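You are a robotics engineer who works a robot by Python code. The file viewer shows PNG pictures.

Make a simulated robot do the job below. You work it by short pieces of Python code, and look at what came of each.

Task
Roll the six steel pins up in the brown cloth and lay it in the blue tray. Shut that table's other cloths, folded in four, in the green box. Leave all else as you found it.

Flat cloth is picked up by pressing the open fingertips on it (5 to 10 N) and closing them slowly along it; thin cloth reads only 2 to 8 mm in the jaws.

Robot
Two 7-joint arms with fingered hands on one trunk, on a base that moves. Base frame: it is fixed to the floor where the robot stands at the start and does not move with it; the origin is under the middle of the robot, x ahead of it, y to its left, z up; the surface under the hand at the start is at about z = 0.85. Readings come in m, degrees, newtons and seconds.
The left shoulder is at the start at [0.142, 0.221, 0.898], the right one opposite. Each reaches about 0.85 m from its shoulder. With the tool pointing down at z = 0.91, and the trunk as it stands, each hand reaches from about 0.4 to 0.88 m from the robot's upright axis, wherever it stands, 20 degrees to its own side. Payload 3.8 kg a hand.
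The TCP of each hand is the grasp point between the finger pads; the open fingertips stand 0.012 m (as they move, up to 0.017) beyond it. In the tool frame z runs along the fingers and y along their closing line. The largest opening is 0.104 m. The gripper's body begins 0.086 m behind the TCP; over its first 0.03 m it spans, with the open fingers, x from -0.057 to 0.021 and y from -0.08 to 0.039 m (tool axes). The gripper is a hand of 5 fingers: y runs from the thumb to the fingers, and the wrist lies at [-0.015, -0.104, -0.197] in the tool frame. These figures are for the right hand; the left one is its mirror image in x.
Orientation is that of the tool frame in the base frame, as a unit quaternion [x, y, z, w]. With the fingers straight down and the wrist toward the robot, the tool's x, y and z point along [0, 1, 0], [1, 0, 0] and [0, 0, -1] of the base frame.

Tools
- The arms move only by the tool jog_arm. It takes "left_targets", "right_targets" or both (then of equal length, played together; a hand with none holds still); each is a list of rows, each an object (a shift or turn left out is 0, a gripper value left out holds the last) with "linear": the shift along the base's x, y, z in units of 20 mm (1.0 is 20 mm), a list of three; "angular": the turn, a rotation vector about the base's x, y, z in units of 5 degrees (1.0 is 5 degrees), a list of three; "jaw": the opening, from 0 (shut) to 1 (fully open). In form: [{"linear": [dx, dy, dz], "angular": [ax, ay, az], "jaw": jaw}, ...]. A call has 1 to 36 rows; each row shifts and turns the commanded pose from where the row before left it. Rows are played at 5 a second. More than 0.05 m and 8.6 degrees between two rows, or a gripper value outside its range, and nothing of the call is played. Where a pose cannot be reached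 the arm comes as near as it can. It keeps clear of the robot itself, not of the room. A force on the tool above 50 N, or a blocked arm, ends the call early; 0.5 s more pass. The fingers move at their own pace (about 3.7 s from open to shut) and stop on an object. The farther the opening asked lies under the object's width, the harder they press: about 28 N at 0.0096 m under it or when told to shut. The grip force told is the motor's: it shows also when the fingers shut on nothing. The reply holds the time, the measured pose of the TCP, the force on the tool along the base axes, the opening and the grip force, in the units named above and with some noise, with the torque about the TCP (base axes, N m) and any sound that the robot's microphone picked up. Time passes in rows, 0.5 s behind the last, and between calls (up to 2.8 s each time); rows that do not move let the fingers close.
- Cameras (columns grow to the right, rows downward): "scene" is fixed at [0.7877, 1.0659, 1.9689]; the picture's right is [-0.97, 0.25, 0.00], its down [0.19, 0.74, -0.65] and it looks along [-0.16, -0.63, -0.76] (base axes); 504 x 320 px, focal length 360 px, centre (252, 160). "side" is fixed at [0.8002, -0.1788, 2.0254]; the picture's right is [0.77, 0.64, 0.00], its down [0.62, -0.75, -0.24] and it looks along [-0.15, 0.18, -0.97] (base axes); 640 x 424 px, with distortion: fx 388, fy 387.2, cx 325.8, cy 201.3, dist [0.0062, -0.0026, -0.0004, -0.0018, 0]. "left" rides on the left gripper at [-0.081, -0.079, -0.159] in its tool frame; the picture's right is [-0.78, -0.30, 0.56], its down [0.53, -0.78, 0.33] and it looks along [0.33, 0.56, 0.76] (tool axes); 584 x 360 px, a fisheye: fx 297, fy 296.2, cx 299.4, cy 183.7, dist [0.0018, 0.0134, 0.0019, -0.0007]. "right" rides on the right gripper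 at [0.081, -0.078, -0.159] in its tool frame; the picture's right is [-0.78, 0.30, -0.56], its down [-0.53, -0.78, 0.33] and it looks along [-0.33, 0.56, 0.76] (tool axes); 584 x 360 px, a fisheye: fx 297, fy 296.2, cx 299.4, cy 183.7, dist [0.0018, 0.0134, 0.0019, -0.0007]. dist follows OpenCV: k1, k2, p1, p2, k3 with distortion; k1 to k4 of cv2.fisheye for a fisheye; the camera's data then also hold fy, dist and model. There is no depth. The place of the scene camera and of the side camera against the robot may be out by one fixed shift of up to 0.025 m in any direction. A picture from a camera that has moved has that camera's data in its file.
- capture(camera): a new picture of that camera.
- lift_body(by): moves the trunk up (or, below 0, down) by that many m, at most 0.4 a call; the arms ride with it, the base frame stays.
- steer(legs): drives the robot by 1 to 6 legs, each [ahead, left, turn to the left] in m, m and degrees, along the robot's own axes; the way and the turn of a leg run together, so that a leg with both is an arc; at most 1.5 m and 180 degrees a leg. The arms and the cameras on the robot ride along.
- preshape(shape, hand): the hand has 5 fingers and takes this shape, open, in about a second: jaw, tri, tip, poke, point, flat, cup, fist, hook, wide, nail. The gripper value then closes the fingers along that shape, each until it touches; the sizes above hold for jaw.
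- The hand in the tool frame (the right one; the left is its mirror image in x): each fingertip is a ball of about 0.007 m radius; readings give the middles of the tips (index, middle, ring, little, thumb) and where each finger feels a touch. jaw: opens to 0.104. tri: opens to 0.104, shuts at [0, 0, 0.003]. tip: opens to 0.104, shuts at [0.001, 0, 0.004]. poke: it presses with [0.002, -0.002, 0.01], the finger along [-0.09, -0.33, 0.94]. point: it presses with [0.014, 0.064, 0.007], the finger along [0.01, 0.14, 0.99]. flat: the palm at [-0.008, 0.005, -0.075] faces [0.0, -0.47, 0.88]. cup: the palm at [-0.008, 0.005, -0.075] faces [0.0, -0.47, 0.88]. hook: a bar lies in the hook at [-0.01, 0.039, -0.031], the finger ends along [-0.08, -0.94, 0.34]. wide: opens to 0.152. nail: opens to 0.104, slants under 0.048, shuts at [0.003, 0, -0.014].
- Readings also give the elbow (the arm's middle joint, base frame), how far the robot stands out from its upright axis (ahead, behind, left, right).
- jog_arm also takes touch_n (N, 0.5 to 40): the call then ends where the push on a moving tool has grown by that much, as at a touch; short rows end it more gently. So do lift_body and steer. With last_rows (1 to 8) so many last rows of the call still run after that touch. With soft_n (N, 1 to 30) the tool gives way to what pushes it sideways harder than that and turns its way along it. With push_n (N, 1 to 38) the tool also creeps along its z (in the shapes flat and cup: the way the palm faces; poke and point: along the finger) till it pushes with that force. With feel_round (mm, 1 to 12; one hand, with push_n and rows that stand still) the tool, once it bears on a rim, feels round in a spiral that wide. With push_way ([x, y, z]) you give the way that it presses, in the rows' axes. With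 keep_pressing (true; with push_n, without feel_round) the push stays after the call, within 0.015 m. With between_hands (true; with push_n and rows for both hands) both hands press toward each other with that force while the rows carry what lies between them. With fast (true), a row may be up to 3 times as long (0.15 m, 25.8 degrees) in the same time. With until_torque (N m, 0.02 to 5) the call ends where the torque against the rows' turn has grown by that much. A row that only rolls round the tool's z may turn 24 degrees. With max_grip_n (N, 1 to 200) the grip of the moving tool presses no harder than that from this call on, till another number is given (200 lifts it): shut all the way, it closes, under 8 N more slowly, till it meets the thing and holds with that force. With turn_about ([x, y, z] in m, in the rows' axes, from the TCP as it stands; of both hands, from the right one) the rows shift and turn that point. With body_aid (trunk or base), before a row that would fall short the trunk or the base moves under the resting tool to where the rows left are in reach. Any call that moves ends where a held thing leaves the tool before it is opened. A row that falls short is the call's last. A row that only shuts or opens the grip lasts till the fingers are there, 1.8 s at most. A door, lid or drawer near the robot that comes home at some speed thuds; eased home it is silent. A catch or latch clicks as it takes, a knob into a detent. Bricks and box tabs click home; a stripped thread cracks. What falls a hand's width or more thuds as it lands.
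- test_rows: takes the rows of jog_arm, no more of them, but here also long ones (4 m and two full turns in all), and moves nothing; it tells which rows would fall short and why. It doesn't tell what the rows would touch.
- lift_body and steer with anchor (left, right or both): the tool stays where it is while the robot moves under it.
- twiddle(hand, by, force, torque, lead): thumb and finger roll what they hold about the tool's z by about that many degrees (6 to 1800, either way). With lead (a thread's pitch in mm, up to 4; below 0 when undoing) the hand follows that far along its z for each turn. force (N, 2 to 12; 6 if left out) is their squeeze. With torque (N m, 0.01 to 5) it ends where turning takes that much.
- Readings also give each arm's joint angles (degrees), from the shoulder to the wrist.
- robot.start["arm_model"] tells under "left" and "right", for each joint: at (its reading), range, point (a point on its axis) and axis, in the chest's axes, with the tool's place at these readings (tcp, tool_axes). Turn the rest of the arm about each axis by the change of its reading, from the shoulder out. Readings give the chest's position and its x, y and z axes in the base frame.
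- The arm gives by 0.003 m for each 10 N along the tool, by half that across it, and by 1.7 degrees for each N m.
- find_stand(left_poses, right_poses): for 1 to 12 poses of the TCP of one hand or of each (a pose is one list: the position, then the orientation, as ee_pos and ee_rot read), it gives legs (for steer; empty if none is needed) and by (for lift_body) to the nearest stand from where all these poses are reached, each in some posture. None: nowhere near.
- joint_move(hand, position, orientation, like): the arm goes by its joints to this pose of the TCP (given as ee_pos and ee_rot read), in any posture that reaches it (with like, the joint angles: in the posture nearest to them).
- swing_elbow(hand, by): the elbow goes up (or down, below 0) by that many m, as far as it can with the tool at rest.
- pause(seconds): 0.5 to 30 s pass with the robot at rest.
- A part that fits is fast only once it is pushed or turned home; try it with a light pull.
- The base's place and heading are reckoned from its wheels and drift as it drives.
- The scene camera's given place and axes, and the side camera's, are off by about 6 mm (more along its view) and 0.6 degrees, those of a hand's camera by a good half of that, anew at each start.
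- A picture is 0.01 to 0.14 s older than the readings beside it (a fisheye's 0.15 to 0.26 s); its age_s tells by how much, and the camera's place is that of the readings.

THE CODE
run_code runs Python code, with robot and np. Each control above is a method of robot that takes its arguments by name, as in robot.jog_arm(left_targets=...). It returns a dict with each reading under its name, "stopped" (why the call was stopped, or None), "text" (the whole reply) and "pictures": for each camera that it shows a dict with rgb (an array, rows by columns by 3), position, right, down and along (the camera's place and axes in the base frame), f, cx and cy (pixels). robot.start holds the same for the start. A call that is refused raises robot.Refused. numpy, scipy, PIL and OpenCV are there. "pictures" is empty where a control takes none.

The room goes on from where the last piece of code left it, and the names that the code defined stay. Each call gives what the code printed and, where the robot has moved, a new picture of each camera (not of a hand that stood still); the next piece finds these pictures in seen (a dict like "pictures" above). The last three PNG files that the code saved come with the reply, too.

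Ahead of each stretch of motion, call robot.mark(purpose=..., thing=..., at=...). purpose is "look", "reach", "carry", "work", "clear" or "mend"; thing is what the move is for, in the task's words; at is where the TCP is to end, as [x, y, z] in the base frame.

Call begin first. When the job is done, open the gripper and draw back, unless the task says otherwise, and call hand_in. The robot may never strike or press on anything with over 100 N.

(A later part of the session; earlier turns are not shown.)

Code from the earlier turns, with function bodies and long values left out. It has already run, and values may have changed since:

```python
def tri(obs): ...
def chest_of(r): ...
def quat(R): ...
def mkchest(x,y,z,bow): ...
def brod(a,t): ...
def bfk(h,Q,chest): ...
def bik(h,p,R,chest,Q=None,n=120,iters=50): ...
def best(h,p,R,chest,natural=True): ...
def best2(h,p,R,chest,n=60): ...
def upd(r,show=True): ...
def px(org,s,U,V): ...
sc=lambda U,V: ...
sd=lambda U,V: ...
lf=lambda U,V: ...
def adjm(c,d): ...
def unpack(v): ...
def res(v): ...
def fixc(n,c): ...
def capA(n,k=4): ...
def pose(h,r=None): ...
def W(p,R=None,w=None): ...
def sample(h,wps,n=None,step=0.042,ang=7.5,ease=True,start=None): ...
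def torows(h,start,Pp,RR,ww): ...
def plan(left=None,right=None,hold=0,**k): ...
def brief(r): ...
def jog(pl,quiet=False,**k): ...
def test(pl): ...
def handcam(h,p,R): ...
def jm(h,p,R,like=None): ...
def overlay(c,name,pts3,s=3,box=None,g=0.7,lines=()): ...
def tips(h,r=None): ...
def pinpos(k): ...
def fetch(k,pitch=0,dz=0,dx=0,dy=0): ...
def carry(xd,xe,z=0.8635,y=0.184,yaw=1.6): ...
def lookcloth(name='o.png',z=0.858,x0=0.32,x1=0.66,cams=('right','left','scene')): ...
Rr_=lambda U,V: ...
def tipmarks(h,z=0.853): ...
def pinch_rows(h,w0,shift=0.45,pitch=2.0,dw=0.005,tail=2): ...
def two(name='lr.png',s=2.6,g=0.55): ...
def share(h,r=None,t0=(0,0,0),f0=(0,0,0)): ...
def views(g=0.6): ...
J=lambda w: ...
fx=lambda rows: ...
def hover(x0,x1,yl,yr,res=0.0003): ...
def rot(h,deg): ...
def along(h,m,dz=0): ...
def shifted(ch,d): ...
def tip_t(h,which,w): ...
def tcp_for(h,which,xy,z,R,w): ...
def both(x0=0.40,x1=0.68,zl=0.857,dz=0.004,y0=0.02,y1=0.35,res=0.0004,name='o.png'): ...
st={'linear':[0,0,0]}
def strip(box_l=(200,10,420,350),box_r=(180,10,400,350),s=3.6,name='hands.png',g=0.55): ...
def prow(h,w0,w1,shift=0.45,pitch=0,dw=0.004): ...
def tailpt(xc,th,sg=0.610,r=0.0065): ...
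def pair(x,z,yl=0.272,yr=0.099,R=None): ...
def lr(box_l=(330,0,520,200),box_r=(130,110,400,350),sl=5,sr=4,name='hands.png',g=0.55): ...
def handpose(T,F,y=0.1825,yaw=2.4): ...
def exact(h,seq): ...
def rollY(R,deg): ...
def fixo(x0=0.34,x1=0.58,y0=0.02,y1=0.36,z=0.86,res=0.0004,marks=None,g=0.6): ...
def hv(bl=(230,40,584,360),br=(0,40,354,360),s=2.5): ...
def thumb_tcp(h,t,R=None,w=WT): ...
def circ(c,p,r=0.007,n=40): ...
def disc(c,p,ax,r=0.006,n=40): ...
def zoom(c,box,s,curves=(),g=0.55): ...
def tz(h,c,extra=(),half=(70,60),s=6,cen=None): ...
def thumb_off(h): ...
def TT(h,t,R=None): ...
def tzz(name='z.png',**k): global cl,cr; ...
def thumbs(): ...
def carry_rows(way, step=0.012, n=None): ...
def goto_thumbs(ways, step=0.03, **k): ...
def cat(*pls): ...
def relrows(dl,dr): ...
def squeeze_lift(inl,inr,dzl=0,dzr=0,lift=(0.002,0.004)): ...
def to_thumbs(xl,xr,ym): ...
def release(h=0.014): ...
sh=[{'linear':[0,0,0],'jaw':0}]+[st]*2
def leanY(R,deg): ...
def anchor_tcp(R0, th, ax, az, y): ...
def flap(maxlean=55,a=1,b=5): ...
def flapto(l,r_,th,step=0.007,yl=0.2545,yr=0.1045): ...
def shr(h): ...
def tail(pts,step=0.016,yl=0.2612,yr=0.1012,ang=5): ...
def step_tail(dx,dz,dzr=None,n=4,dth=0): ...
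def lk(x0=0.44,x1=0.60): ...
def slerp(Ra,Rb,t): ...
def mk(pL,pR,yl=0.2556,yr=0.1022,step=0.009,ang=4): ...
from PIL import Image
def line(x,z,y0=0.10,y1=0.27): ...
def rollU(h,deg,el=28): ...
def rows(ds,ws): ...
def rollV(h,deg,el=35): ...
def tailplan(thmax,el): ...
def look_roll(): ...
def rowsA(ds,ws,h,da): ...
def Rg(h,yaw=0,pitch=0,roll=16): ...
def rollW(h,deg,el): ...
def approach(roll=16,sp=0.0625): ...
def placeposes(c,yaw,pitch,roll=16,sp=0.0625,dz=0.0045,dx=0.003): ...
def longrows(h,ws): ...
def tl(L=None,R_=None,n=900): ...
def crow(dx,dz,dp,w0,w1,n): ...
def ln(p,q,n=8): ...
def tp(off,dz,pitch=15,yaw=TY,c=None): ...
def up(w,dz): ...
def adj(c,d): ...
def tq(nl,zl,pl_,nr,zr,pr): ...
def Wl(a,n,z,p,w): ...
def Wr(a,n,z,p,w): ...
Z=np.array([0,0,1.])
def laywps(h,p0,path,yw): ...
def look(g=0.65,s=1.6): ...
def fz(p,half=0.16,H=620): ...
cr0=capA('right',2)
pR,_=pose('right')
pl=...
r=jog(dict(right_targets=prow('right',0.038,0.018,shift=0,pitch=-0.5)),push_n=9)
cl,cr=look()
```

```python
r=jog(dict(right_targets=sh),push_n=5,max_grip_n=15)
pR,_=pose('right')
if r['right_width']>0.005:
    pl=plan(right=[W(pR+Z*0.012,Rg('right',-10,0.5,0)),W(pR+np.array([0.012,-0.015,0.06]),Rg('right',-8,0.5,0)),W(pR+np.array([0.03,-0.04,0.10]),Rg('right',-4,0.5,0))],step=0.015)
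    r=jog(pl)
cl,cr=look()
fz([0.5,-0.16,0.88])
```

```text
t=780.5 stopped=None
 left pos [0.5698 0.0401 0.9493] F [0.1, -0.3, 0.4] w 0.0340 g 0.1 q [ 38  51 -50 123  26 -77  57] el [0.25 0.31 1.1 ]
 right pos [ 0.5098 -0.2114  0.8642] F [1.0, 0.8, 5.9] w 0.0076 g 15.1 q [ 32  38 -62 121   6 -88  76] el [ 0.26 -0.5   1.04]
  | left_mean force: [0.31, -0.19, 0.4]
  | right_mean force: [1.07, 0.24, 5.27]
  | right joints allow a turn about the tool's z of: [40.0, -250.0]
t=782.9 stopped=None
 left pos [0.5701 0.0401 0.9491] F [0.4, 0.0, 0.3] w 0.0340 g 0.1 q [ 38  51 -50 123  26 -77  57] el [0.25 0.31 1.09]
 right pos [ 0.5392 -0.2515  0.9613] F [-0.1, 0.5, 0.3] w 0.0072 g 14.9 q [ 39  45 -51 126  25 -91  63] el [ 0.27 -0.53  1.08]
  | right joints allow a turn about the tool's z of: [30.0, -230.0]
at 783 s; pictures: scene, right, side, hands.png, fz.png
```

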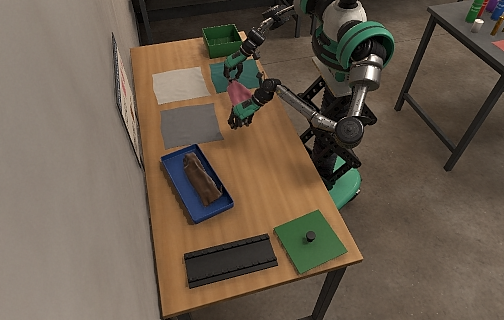

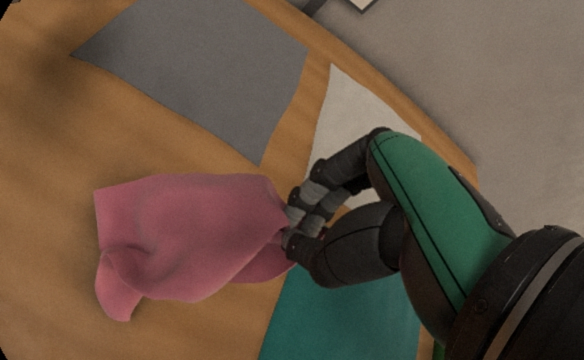

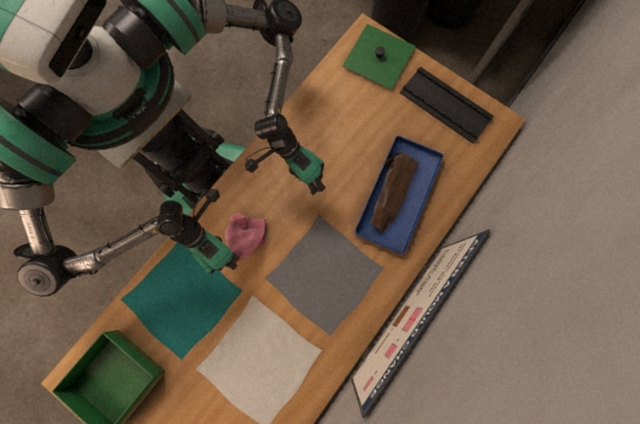

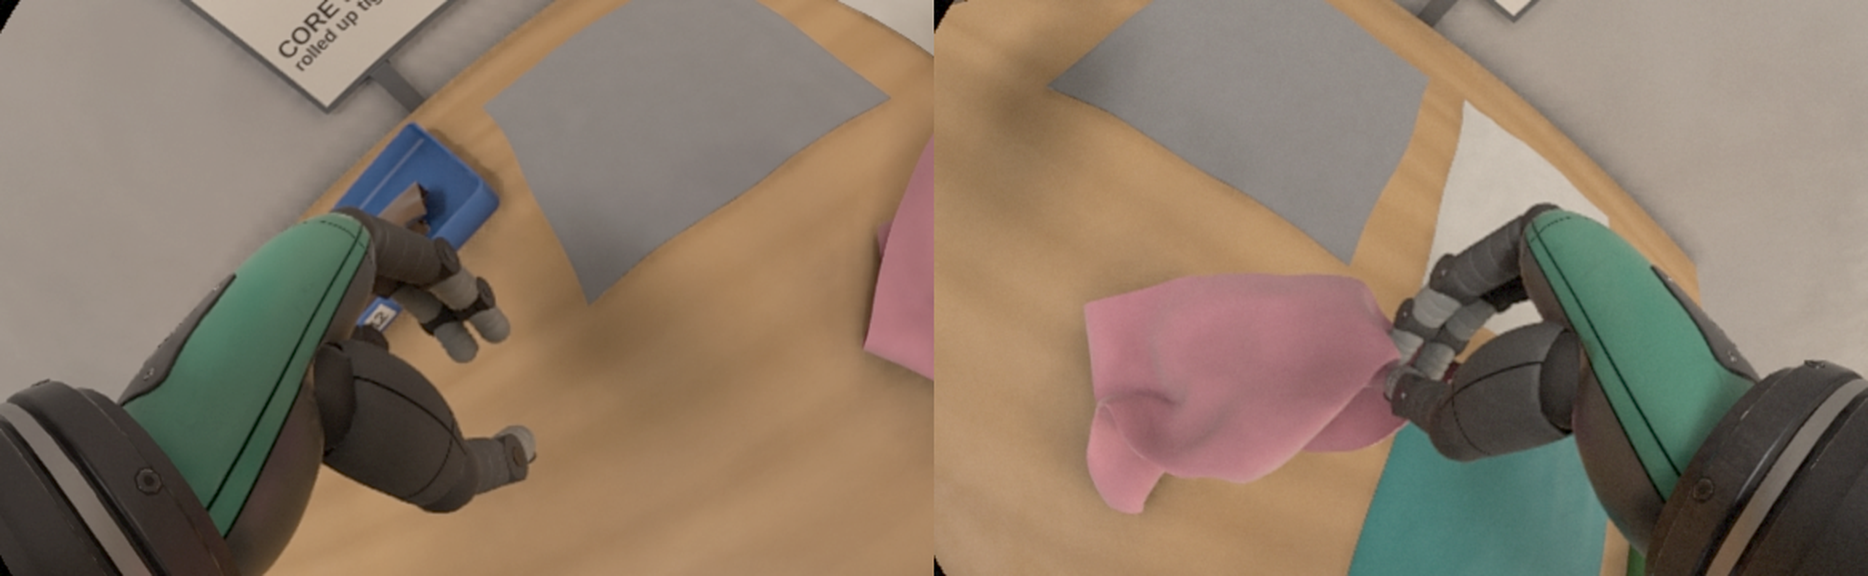

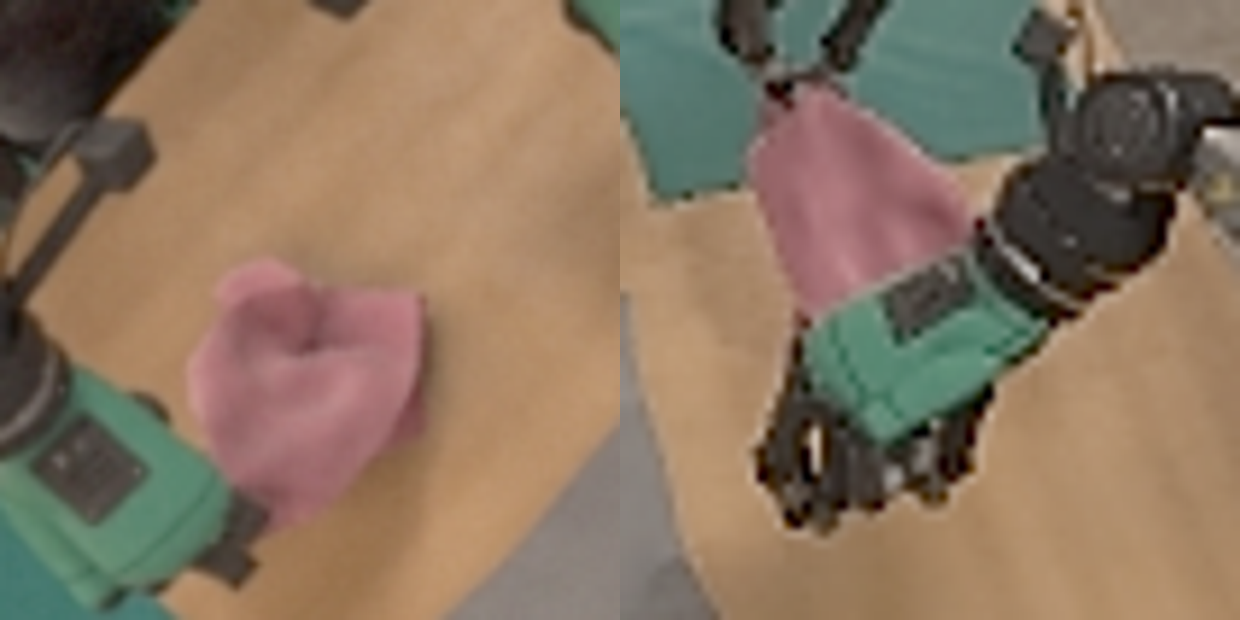

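```python
cl=capA('left',4); cr=capA('right',4); cs=capA('side',6)
print(tri([(cl,(541,218)),(cr,(94,191))]))
Image.fromarray(zoom(cr,(70,150,330,340),4)).save('a.png')
both(0.42,0.60,0.858,0.005,-0.27,-0.07,0.0003)
fixo(0.40,0.62,-0.28,-0.04,0.865,0.0004)
```

```text
(array([ 0.5248, -0.1114,  0.8678]), [array([-2.1, -5.5]), array([-3.2,  4.3])])
at 783 s; pictures: a.png, o.png, fo.png
```

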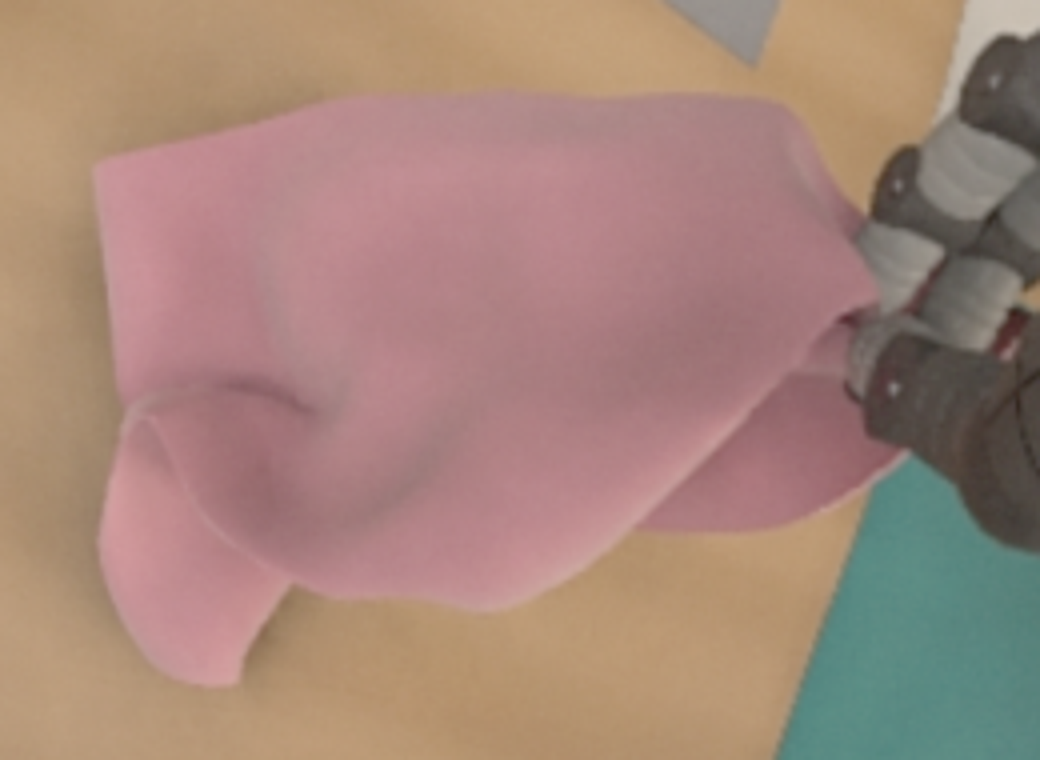

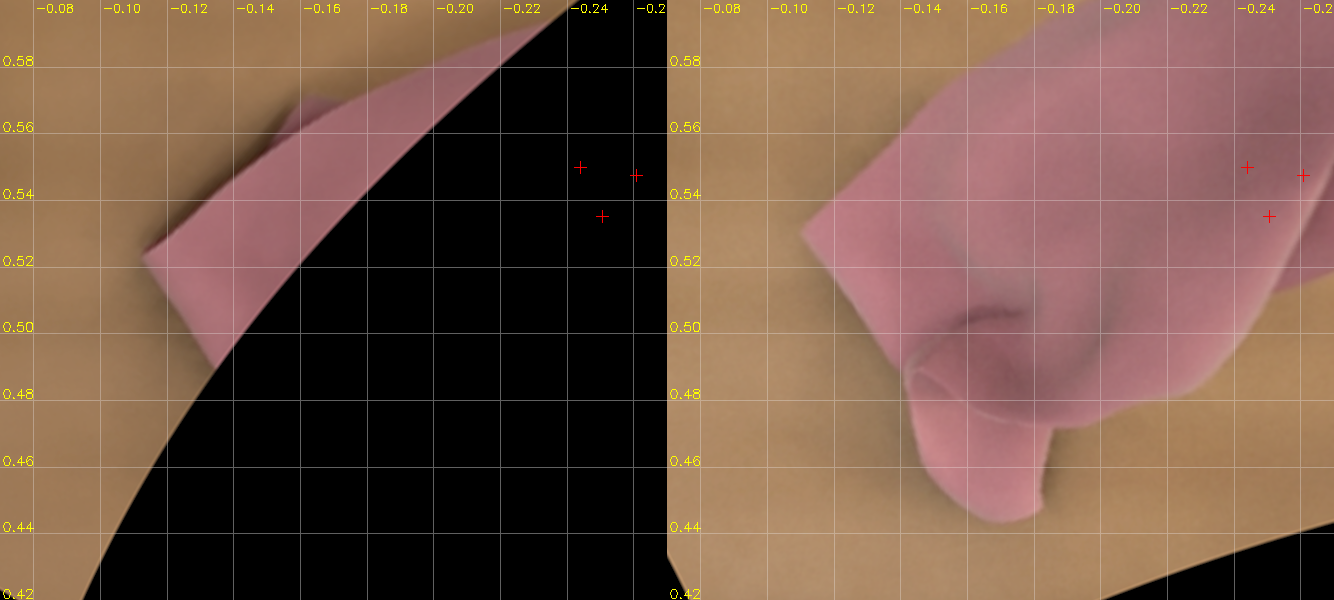

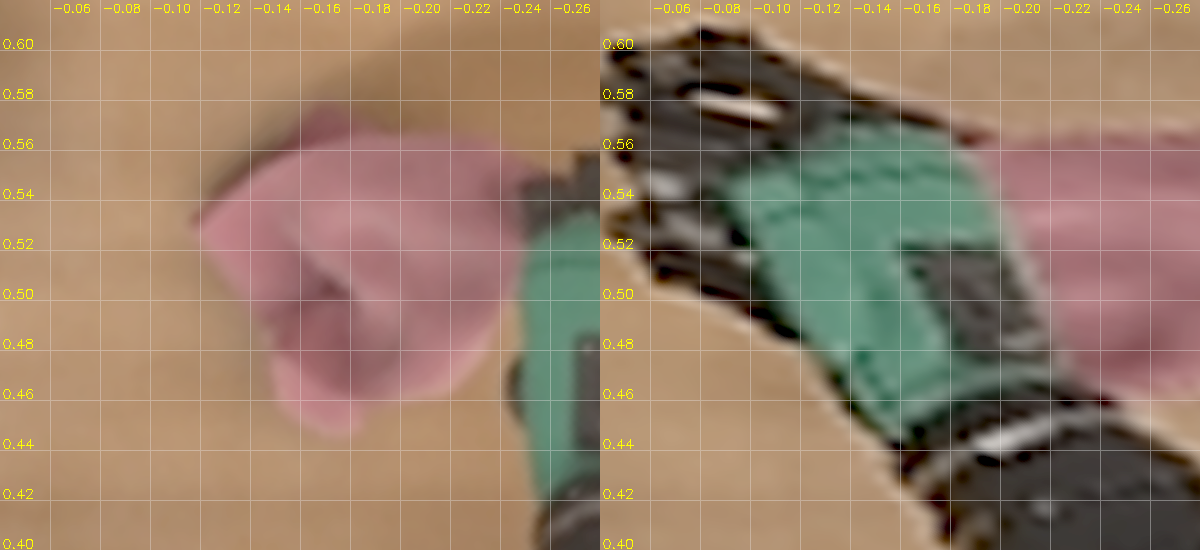

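```python
Lw=[W([0.54,-0.08,0.925],Rg('left',-10,2,0),0.032),W([0.525,-0.146,0.89],Rg('left',-12,1,0),0.032)]
Rw=[W([0.545,-0.265,0.965],Rg('right',20,0.5,0)),W([0.55,-0.272,0.965],Rg('right',32,0.5,0))]
pl=plan(left=Lw,right=Rw,step=0.025)
t=robot.test_rows(**pl)['text']; print(t)
if 'fall short' not in t:
    robot.mark(purpose='mend',thing='pink cloth',at=[0.525,-0.146,0.862])
    r=jog(pl)
    cl,cr=look()
    both(0.42,0.60,0.860,0.005,-0.27,-0.07,0.0003)
```

```text
every row is in reach
left fingertips at the last pose, as now bent (base frame): [[0.548, -0.16, 0.887], [0.552, -0.143, 0.887], [0.523, -0.12, 0.945], [0.524, -0.108, 0.952], [0.501, -0.141, 0.886]]
right fingertips at the last pose, as now bent (base frame): [[0.554, -0.26, 0.962], [0.563, -0.275, 0.962], [0.56, -0.297, 1.029], [0.564, -0.307, 1.034], [0.546, -0.274, 0.963]]
t=785.4 stopped=None
 left pos [ 0.5254 -0.1461  0.8903] F [0.5, -0.2, -0.1] w 0.0323 g 0.2 q [ 40  24 -67 112  12 -82  59] el [0.3  0.19 1.03]
 right pos [ 0.5501 -0.2723  0.9652] F [0.3, 0.4, 0.4] w 0.0051 g 14.8 q [ 40  58 -46 122  53 -64  22] el [ 0.24 -0.58  1.12]
  | left joints allow a turn about the tool's z of: [200.0, -50.0]
  | right joints allow a turn about the tool's z of: [140.0, -190.0]
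at 785 s; pictures: scene, right, left, side, hands.png, o.png
```

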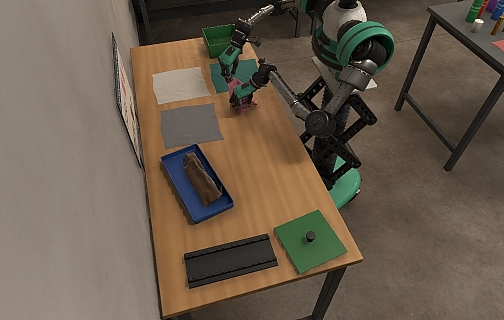

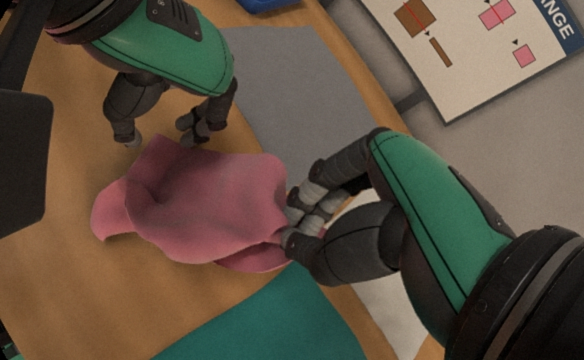

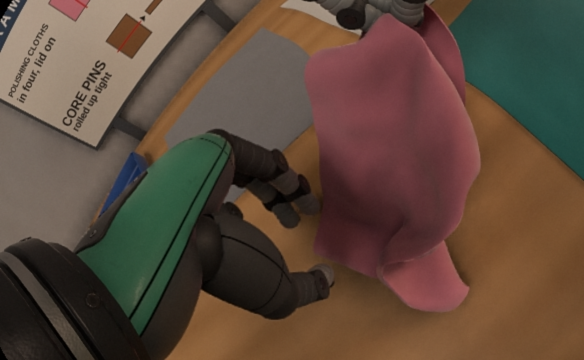

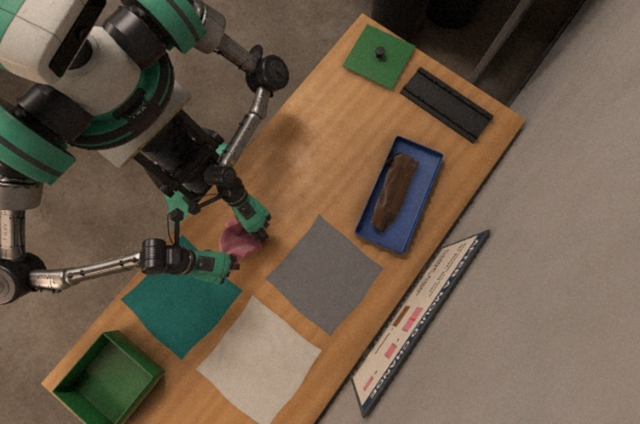

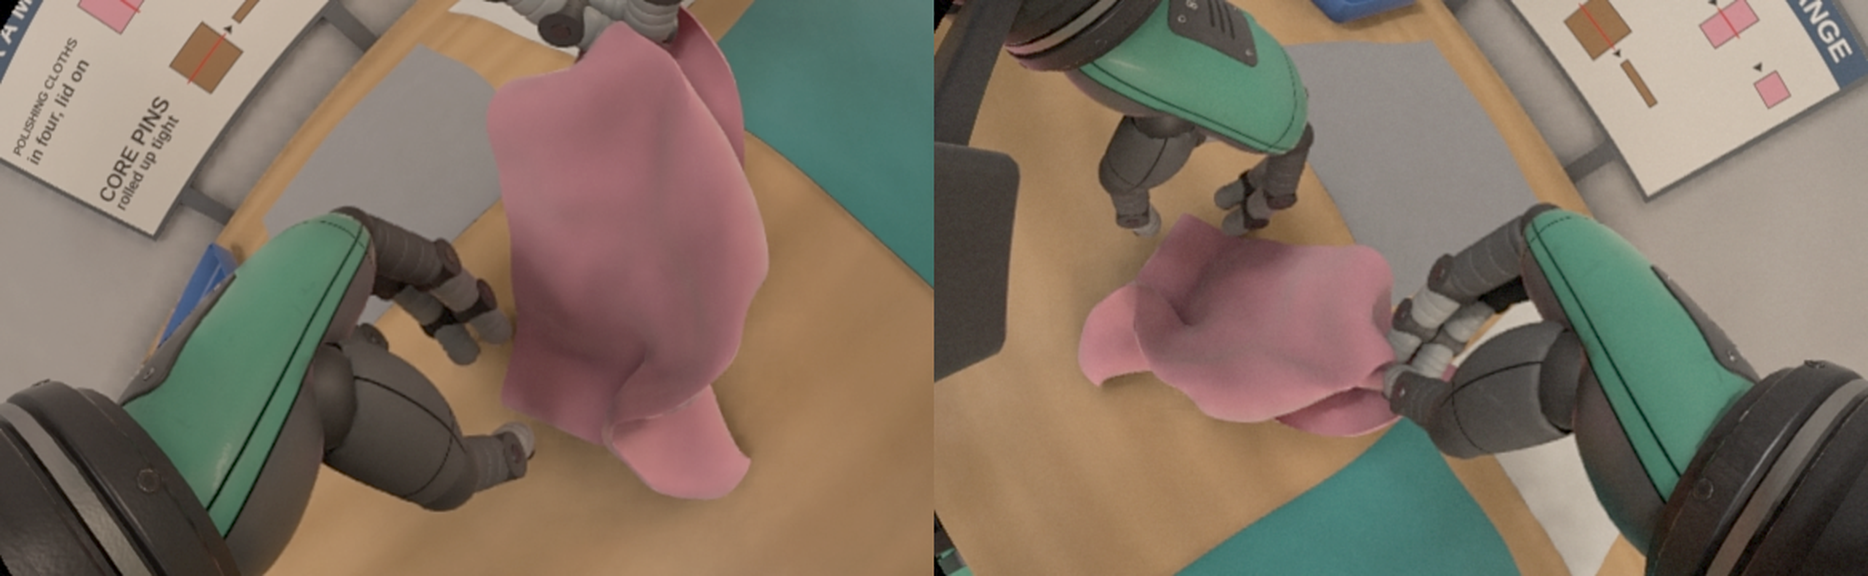

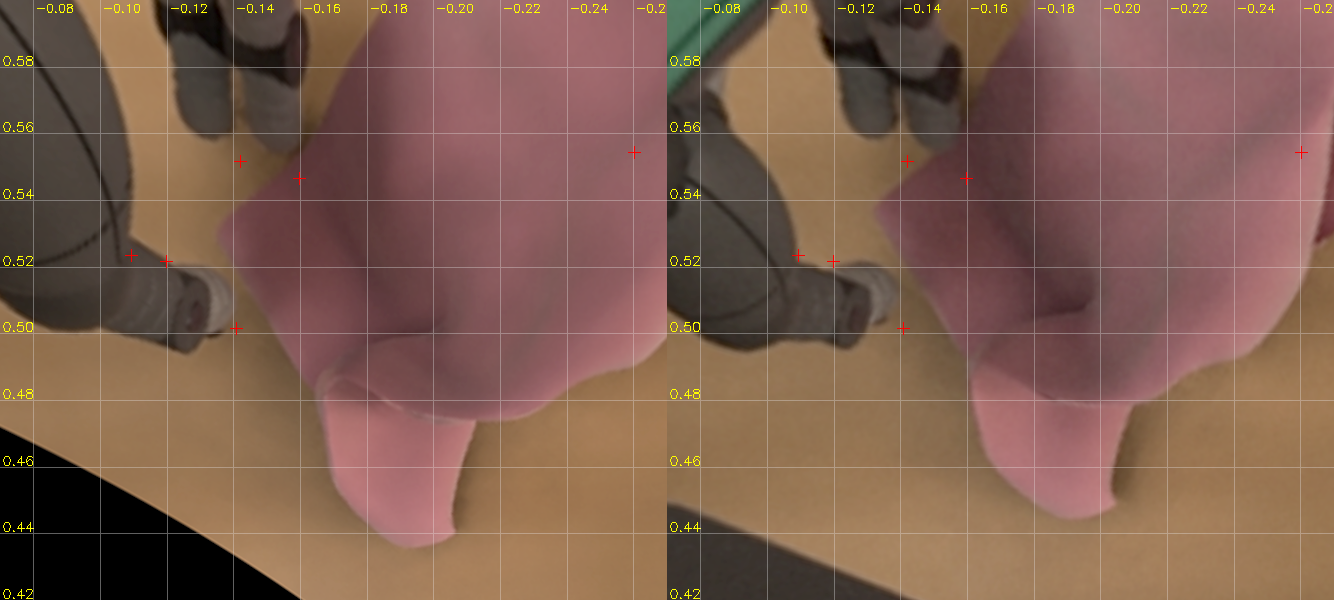

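```python
Lw=[W([0.529,-0.168,0.886],Rg('left',-7,0.8,0),0.03),W([0.529,-0.173,0.868],Rg('left',-6,0.8,0),0.03)]
Rw=[W([0.551,-0.276,0.958],Rg('right',38,0.5,0)),W([0.552,-0.280,0.945],Rg('right',40,0.5,0))]
pl=plan(left=Lw,right=Rw,step=0.012)
t=robot.test_rows(**pl)['text']; print(t)
if 'fall short' not in t:
    r=jog(pl)
    r=jog(dict(left_targets=[st]*3),push_n=9)
    cl,cr=look()
    both(0.42,0.60,0.854,0.005,-0.27,-0.07,0.0003)
```

```text
every row is in reach
left fingertips at the last pose, as now bent (base frame): [[0.551, -0.185, 0.864], [0.554, -0.167, 0.864], [0.524, -0.147, 0.923], [0.524, -0.136, 0.93], [0.505, -0.17, 0.864]]
right fingertips at the last pose, as now bent (base frame): [[0.555, -0.267, 0.94], [0.564, -0.282, 0.941], [0.565, -0.303, 1.009], [0.571, -0.313, 1.014], [0.548, -0.281, 0.943]]
t=786.8 stopped=None
 left pos [ 0.5288 -0.1731  0.8677] F [-0.1, -0.1, -0.1] w 0.0306 g 0.1 q [ 40  17 -68 104   7 -84  64] el [0.3  0.16 1.02]
 right pos [ 0.5521 -0.2797  0.9443] F [0.5, 0.4, 0.4] w 0.0051 g 15.1 q [ 38  59 -47 118  59 -58  10] el [ 0.24 -0.58  1.12]
  | left joints allow a turn about the tool's z of: [190.0, -60.0]
  | right joints allow a turn about the tool's z of: [150.0, -180.0]
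t=787.8 stopped=None
 left pos [ 0.5292 -0.1738  0.8623] F [0.8, 0.6, 8.1] w 0.0307 g 0.0 q [ 39  17 -68 103   6 -83  64] el [0.3  0.16 1.02]
 right pos [ 0.5514 -0.2797  0.9447] F [0.5, 0.4, 0.3] w 0.0051 g 15.4 q [ 38  59 -47 118  59 -58  10] el [ 0.24 -0.58  1.12]
  | left_mean force: [0.49, 0.13, 4.13]
  | right_mean force: [0.48, 0.36, 0.27]
  | left joints allow a turn about the tool's z of: [190.0, -60.0]
at 788 s; pictures: scene, right, left, side, hands.png, o.png
```

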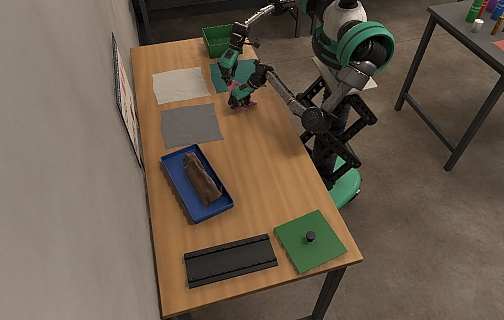

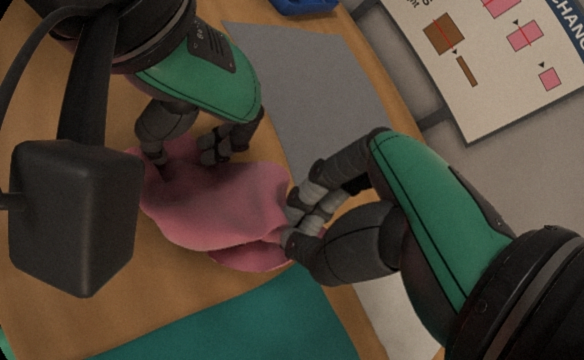

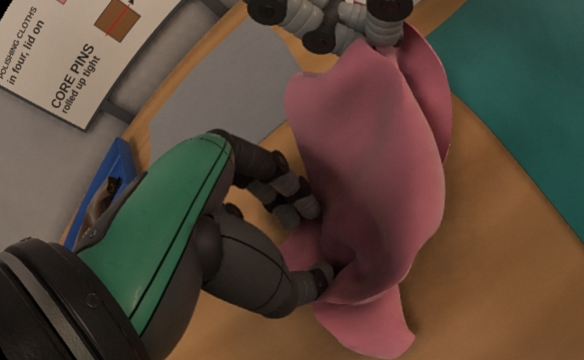

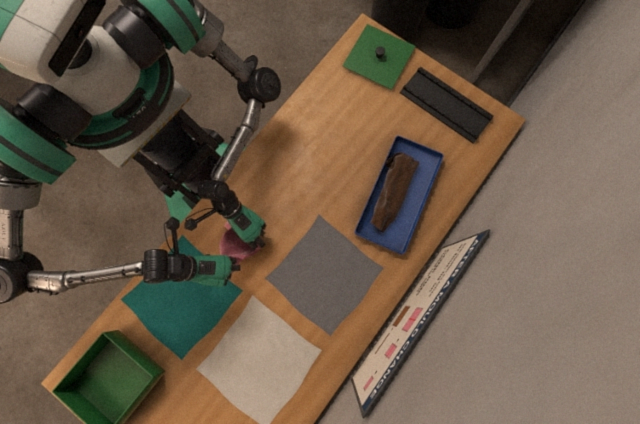

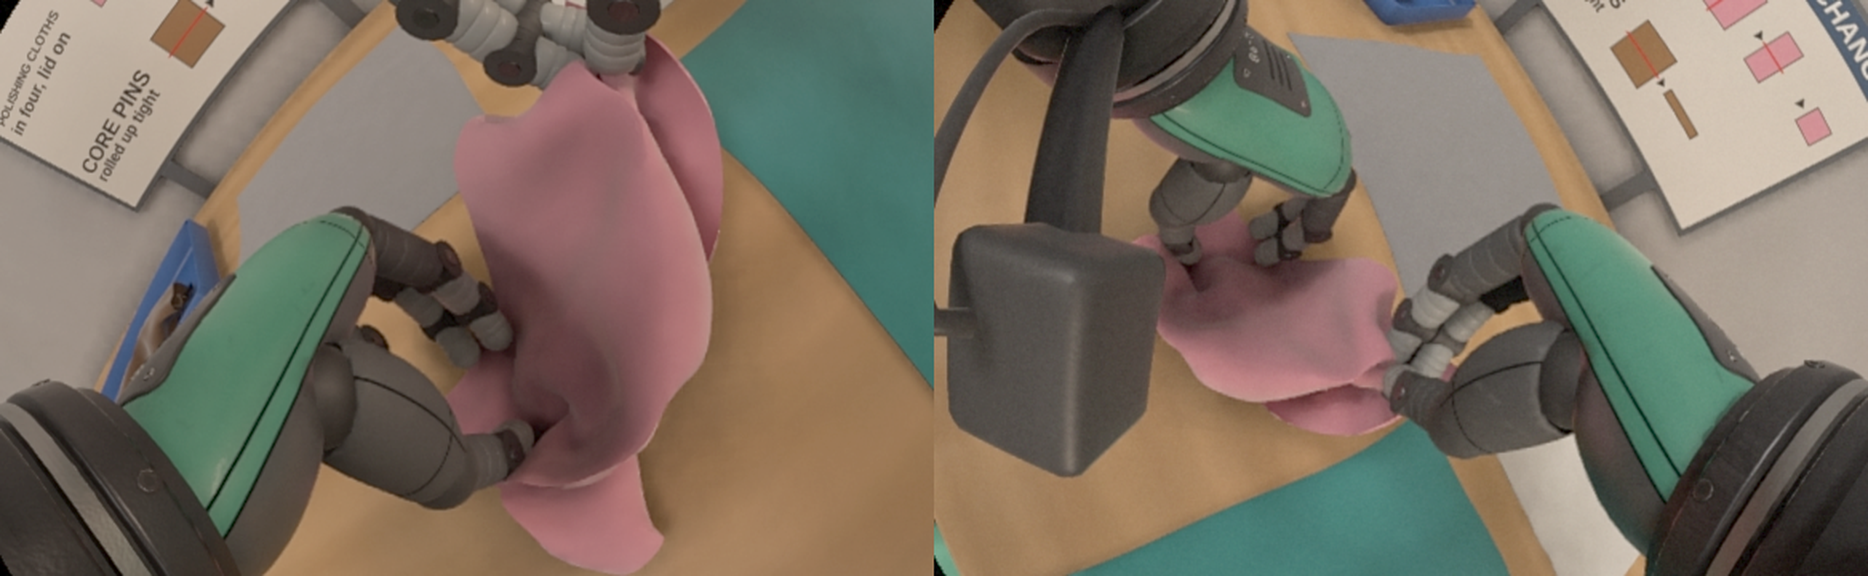

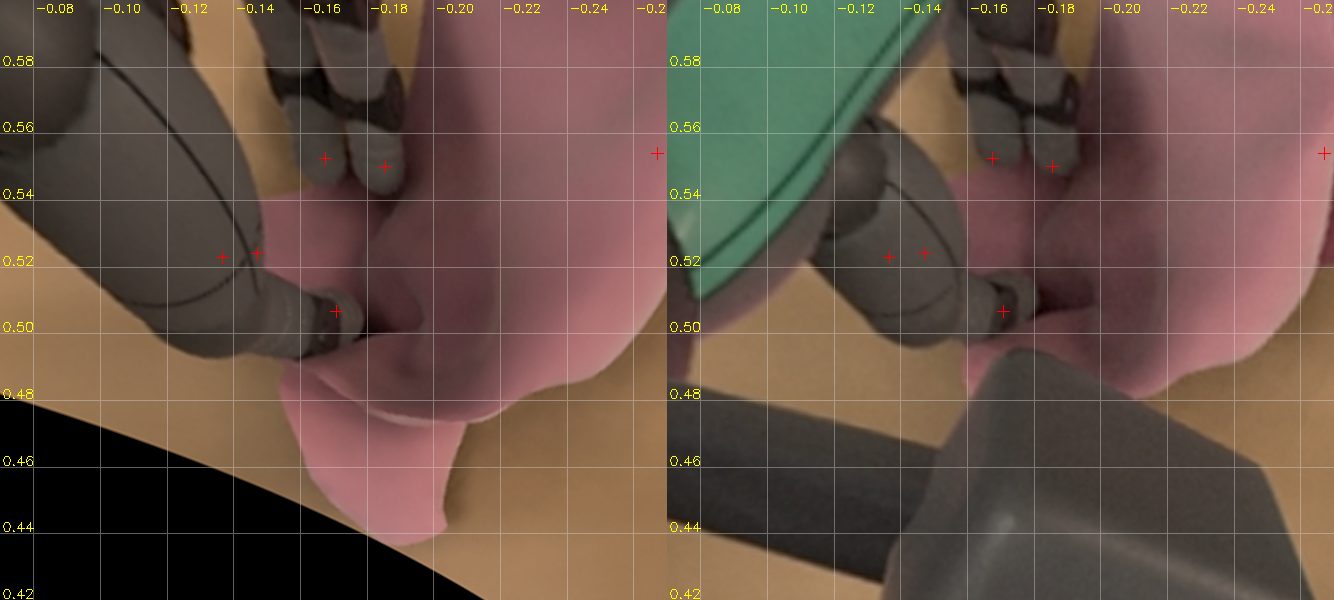

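```python
r=jog(dict(left_targets=prow('left',0.03,0.014,shift=0,pitch=-0.5)),push_n=9)
cl0=capA('left',2)
r=jog(dict(left_targets=sh),push_n=5,max_grip_n=15)
cl,cr=look()
Image.fromarray(np.hstack([zoom(cl0,(220,140,420,360),4),zoom(cl,(220,140,420,360),4)])).save('a.png')
```

```text
t=789.6 stopped=None
 left pos [ 0.5307 -0.174   0.8609] F [2.2, 0.7, 10.1] w 0.0117 g 1.3 q [ 39  17 -68 103   7 -83  64] el [0.3  0.16 1.02]
 right pos [ 0.5516 -0.2798  0.9447] F [0.4, 0.3, 0.4] w 0.0051 g 14.9 q [ 38  59 -47 118  59 -58  10] el [ 0.24 -0.58  1.12]
  | left_mean force: [2.32, -0.26, 8.2]
  | right_mean force: [0.42, 0.36, 0.26]
  | left joints allow a turn about the tool's z of: [190.0, -60.0]
t=790.7 stopped=None
 left pos [ 0.5297 -0.1737  0.8618] F [1.2, 0.4, 4.9] w 0.0067 g 15.2 q [ 39  17 -68 103   7 -83  64] el [0.3  0.16 1.02]
 right pos [ 0.5518 -0.2797  0.9447] F [0.4, 0.4, 0.2] w 0.0051 g 14.8 q [ 38  59 -47 118  59 -58  10] el [ 0.24 -0.58  1.12]
  | left_mean force: [1.5, 0.31, 6.04]
  | right_mean force: [0.4, 0.34, 0.25]
  | left joints allow a turn about the tool's z of: [190.0, -60.0]
at 791 s; pictures: scene, left, side, hands.png, a.png
```

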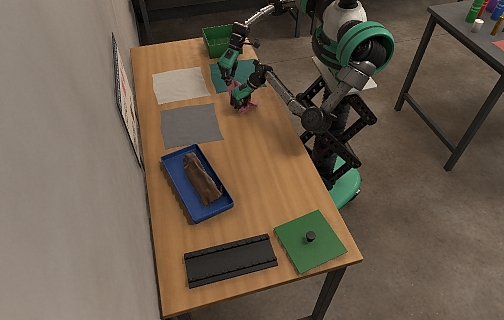

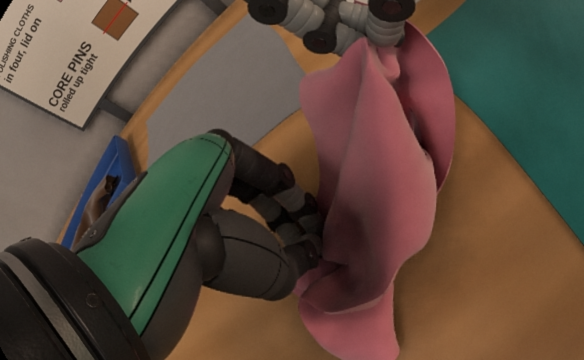

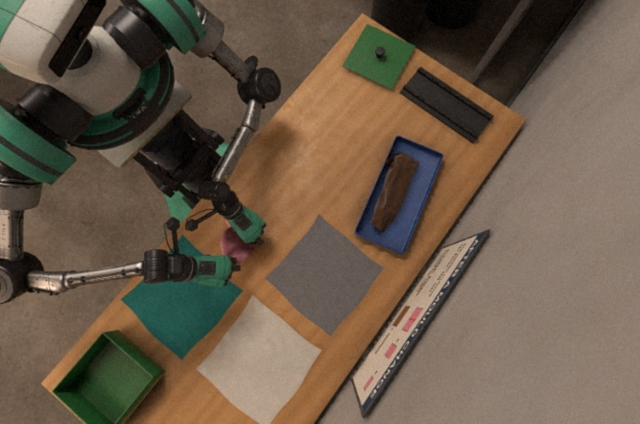

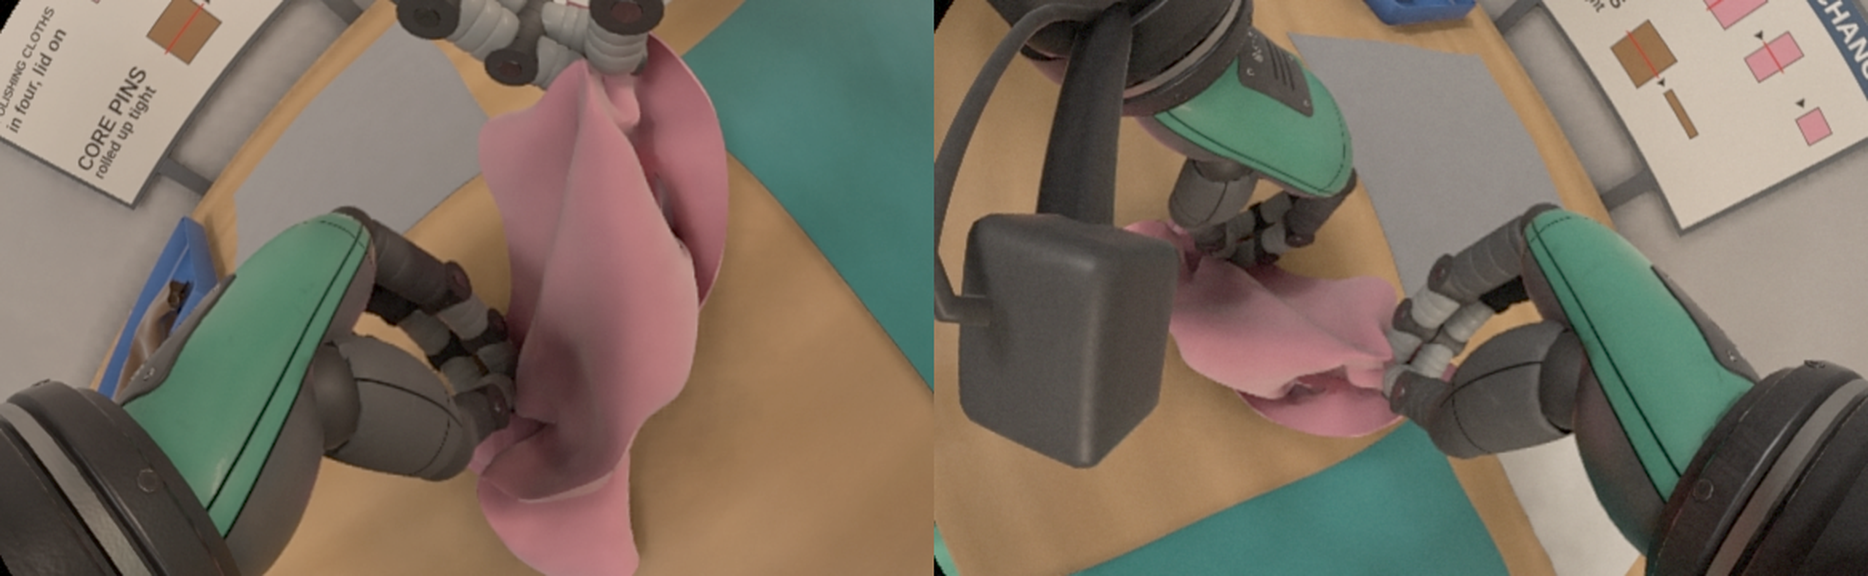

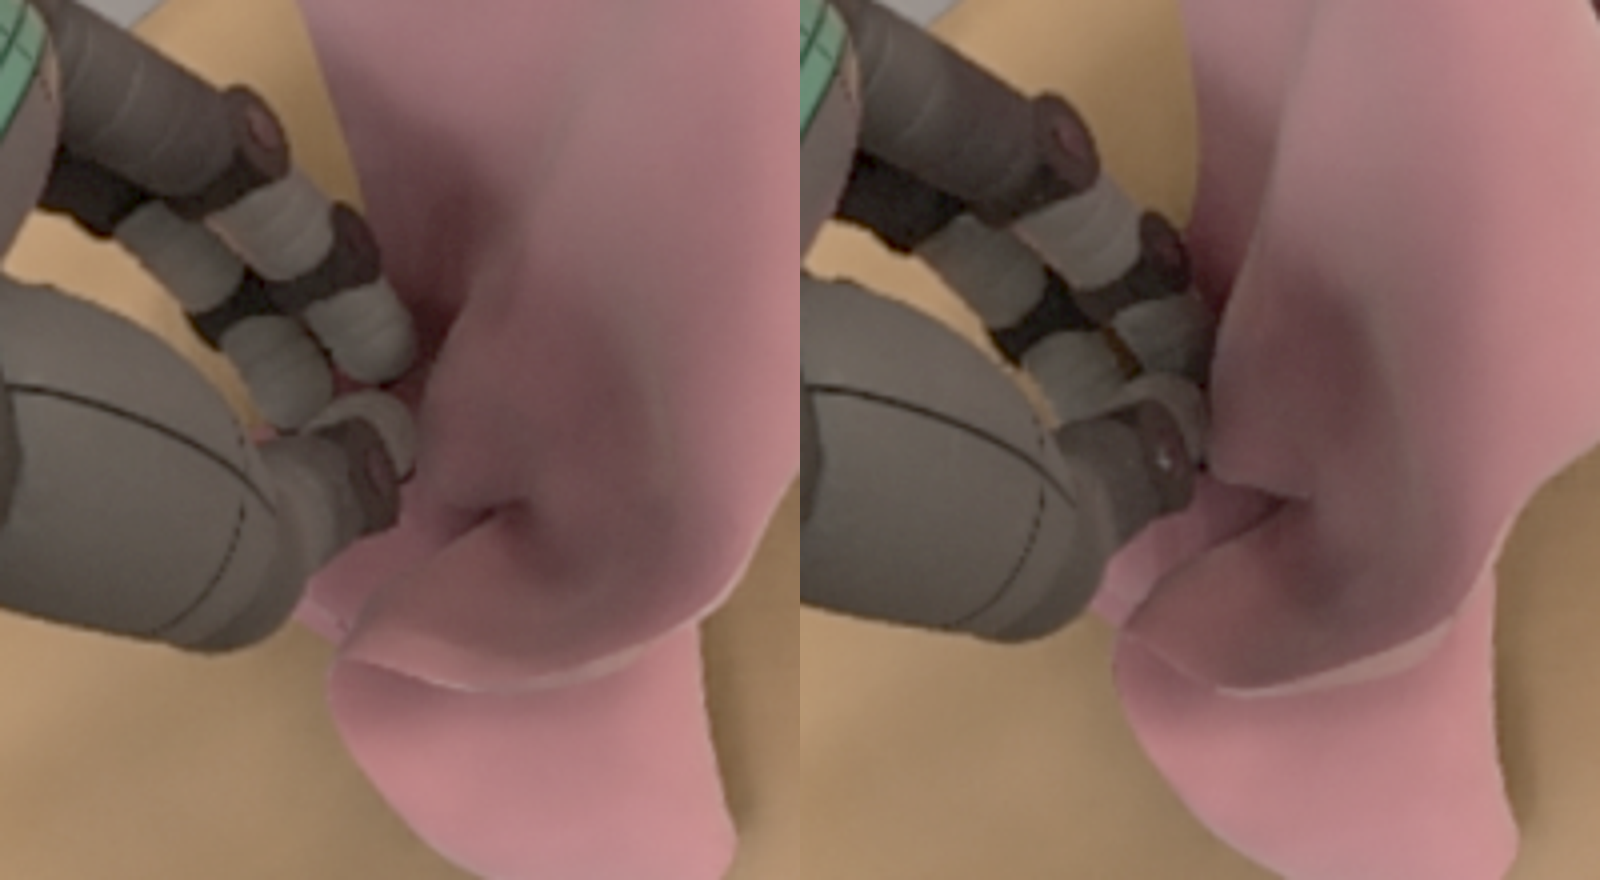

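```python
pL,_=pose('left')
pl=plan(left=[W(pL+Z*0.012,Rg('left',-6,0.5,0)),W(pL+np.array([0.003,0.02,0.04]),Rg('left',-8,0.5,0))],step=0.012)
r=jog(pl)
cl,cr=look()
```

```text
t=792.2 stopped=None
 left pos [ 0.5312 -0.1532  0.8994] F [0.5, 0.0, 0.3] w 0.0067 g 15.0 q [ 41  20 -65 109  11 -87  60] el [0.3  0.17 1.03]
 right pos [ 0.552  -0.2799  0.9444] F [0.4, 0.2, 0.3] w 0.0051 g 15.2 q [ 38  59 -47 118  59 -58  10] el [ 0.24 -0.58  1.12]
  | left joints allow a turn about the tool's z of: [220.0, -50.0]
at 792 s; pictures: scene, left, side, hands.png
```

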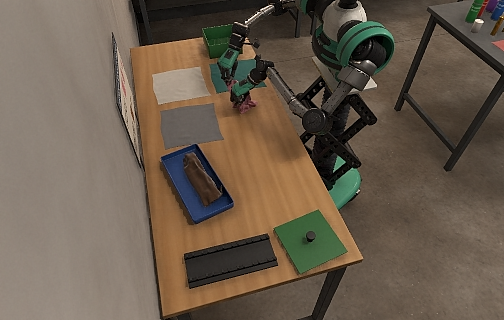

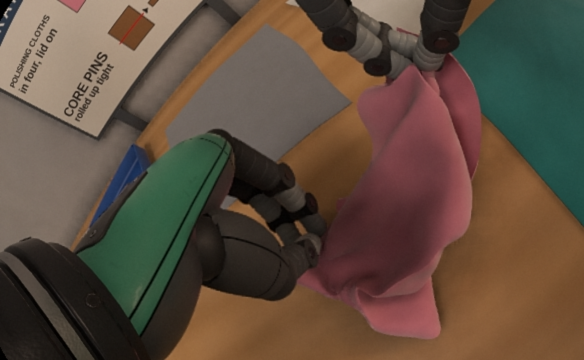

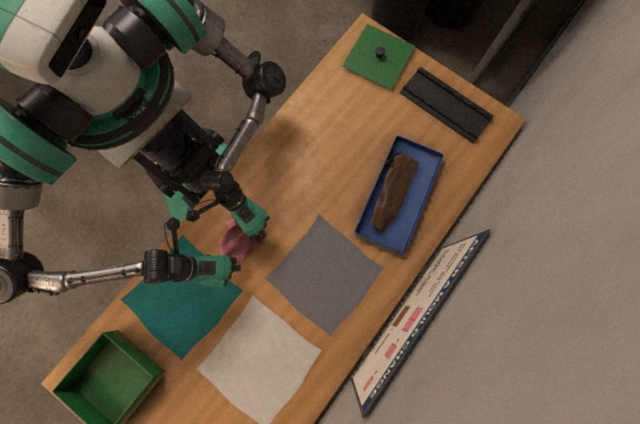

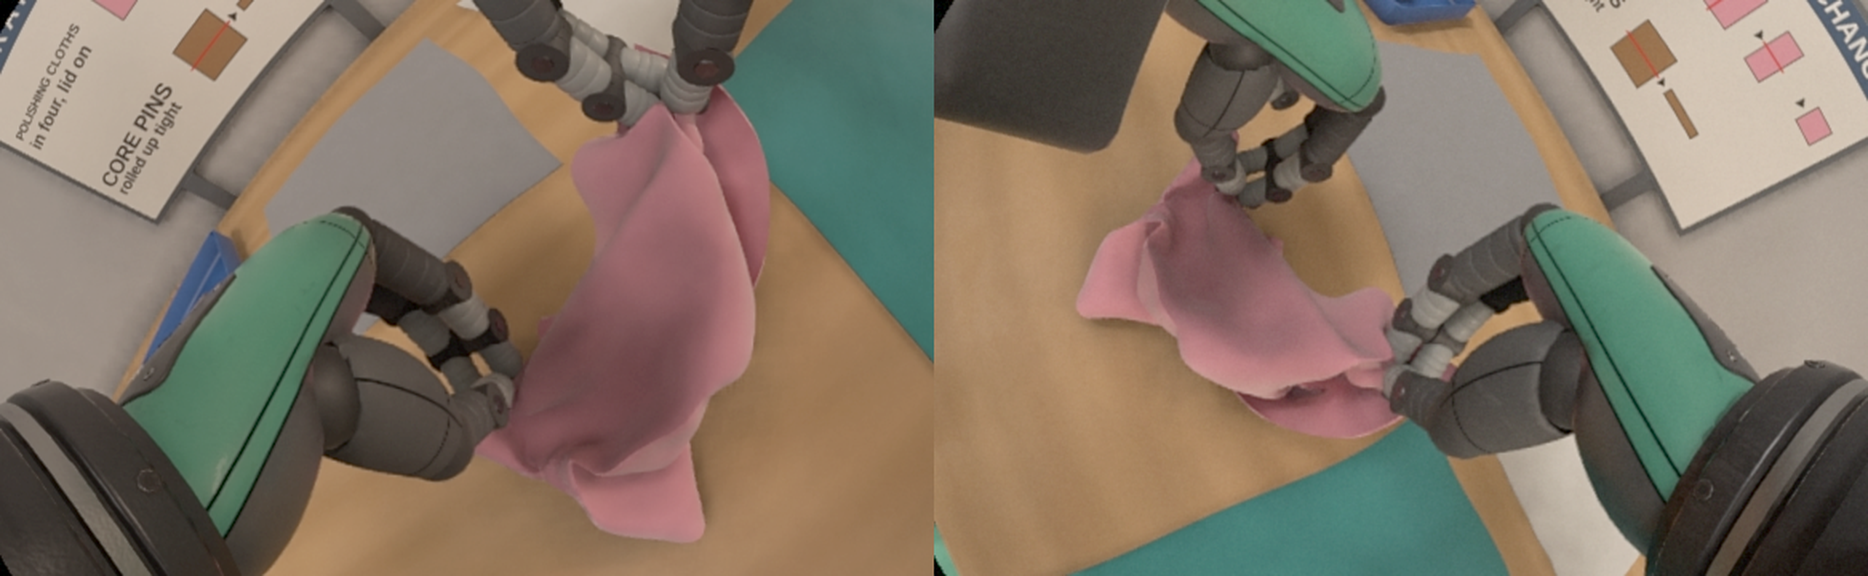

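```python
Lw=[W([0.545,-0.10,0.95],Rg('left',-12,0.5,0)),W([0.57,-0.062,1.02],Rg('left',-15,2,0)),W([0.59,-0.052,1.095],Rg('left',-15,4,0))]
Rw=[W([0.555,-0.255,0.965],Rg('right',28,0.5,0)),W([0.57,-0.228,1.025],Rg('right',16,2,0)),W([0.59,-0.225,1.10],Rg('right',14,4,0))]
pl=plan(left=Lw,right=Rw,step=0.02)
def chk(pl,show=False):
    t=robot.test_rows(**pl)['text']
    ok='fall short' not in t
    if show or not ok: print(t.split('\n')[0] if ok else t[:600])
    return ok
def spacing(pl):
    a=pose('left')[0]+np.cumsum([x.get('linear',[0,0,0]) for x in pl['left_targets']],0)*0.02
    b=pose('right')[0]+np.cumsum([x.get('linear',[0,0,0]) for x in pl['right_targets']],0)*0.02
    return np.round(np.linalg.norm(a-b,axis=1),3)
print(spacing(pl))
if chk(pl,True) and spacing(pl).max()<0.18:
    robot.mark(purpose='mend',thing='pink cloth',at=[0.59,-0.052,1.095])
    r=jog(pl)
    cl,cr=look()
    fz([0.56,-0.14,0.97],0.2)
```

```text
[0.137 0.139 0.142 0.146 0.149 0.153 0.158 0.163 0.167 0.169 0.171 0.173 0.173 0.173]
every row is in reach
t=795.4 stopped=None
 left pos [ 0.5904 -0.0528  1.0947] F [0.3, -3.5, 0.2] w 0.0061 g 15.3 q [ 58  32 -45 117  40 -94  41] el [0.34 0.24 1.12]
 right pos [ 0.5894 -0.2241  1.1005] F [0.5, 4.2, 0.0] w 0.0050 g 15.2 q [ 58  40 -43 120  45 -92  41] el [ 0.33 -0.51  1.13]
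  | left joints allow a turn about the tool's z of: [200.0, -130.0]
  | right joints allow a turn about the tool's z of: [130.0, -200.0]
at 796 s; pictures: scene, right, left, side, hands.png, fz.png
```

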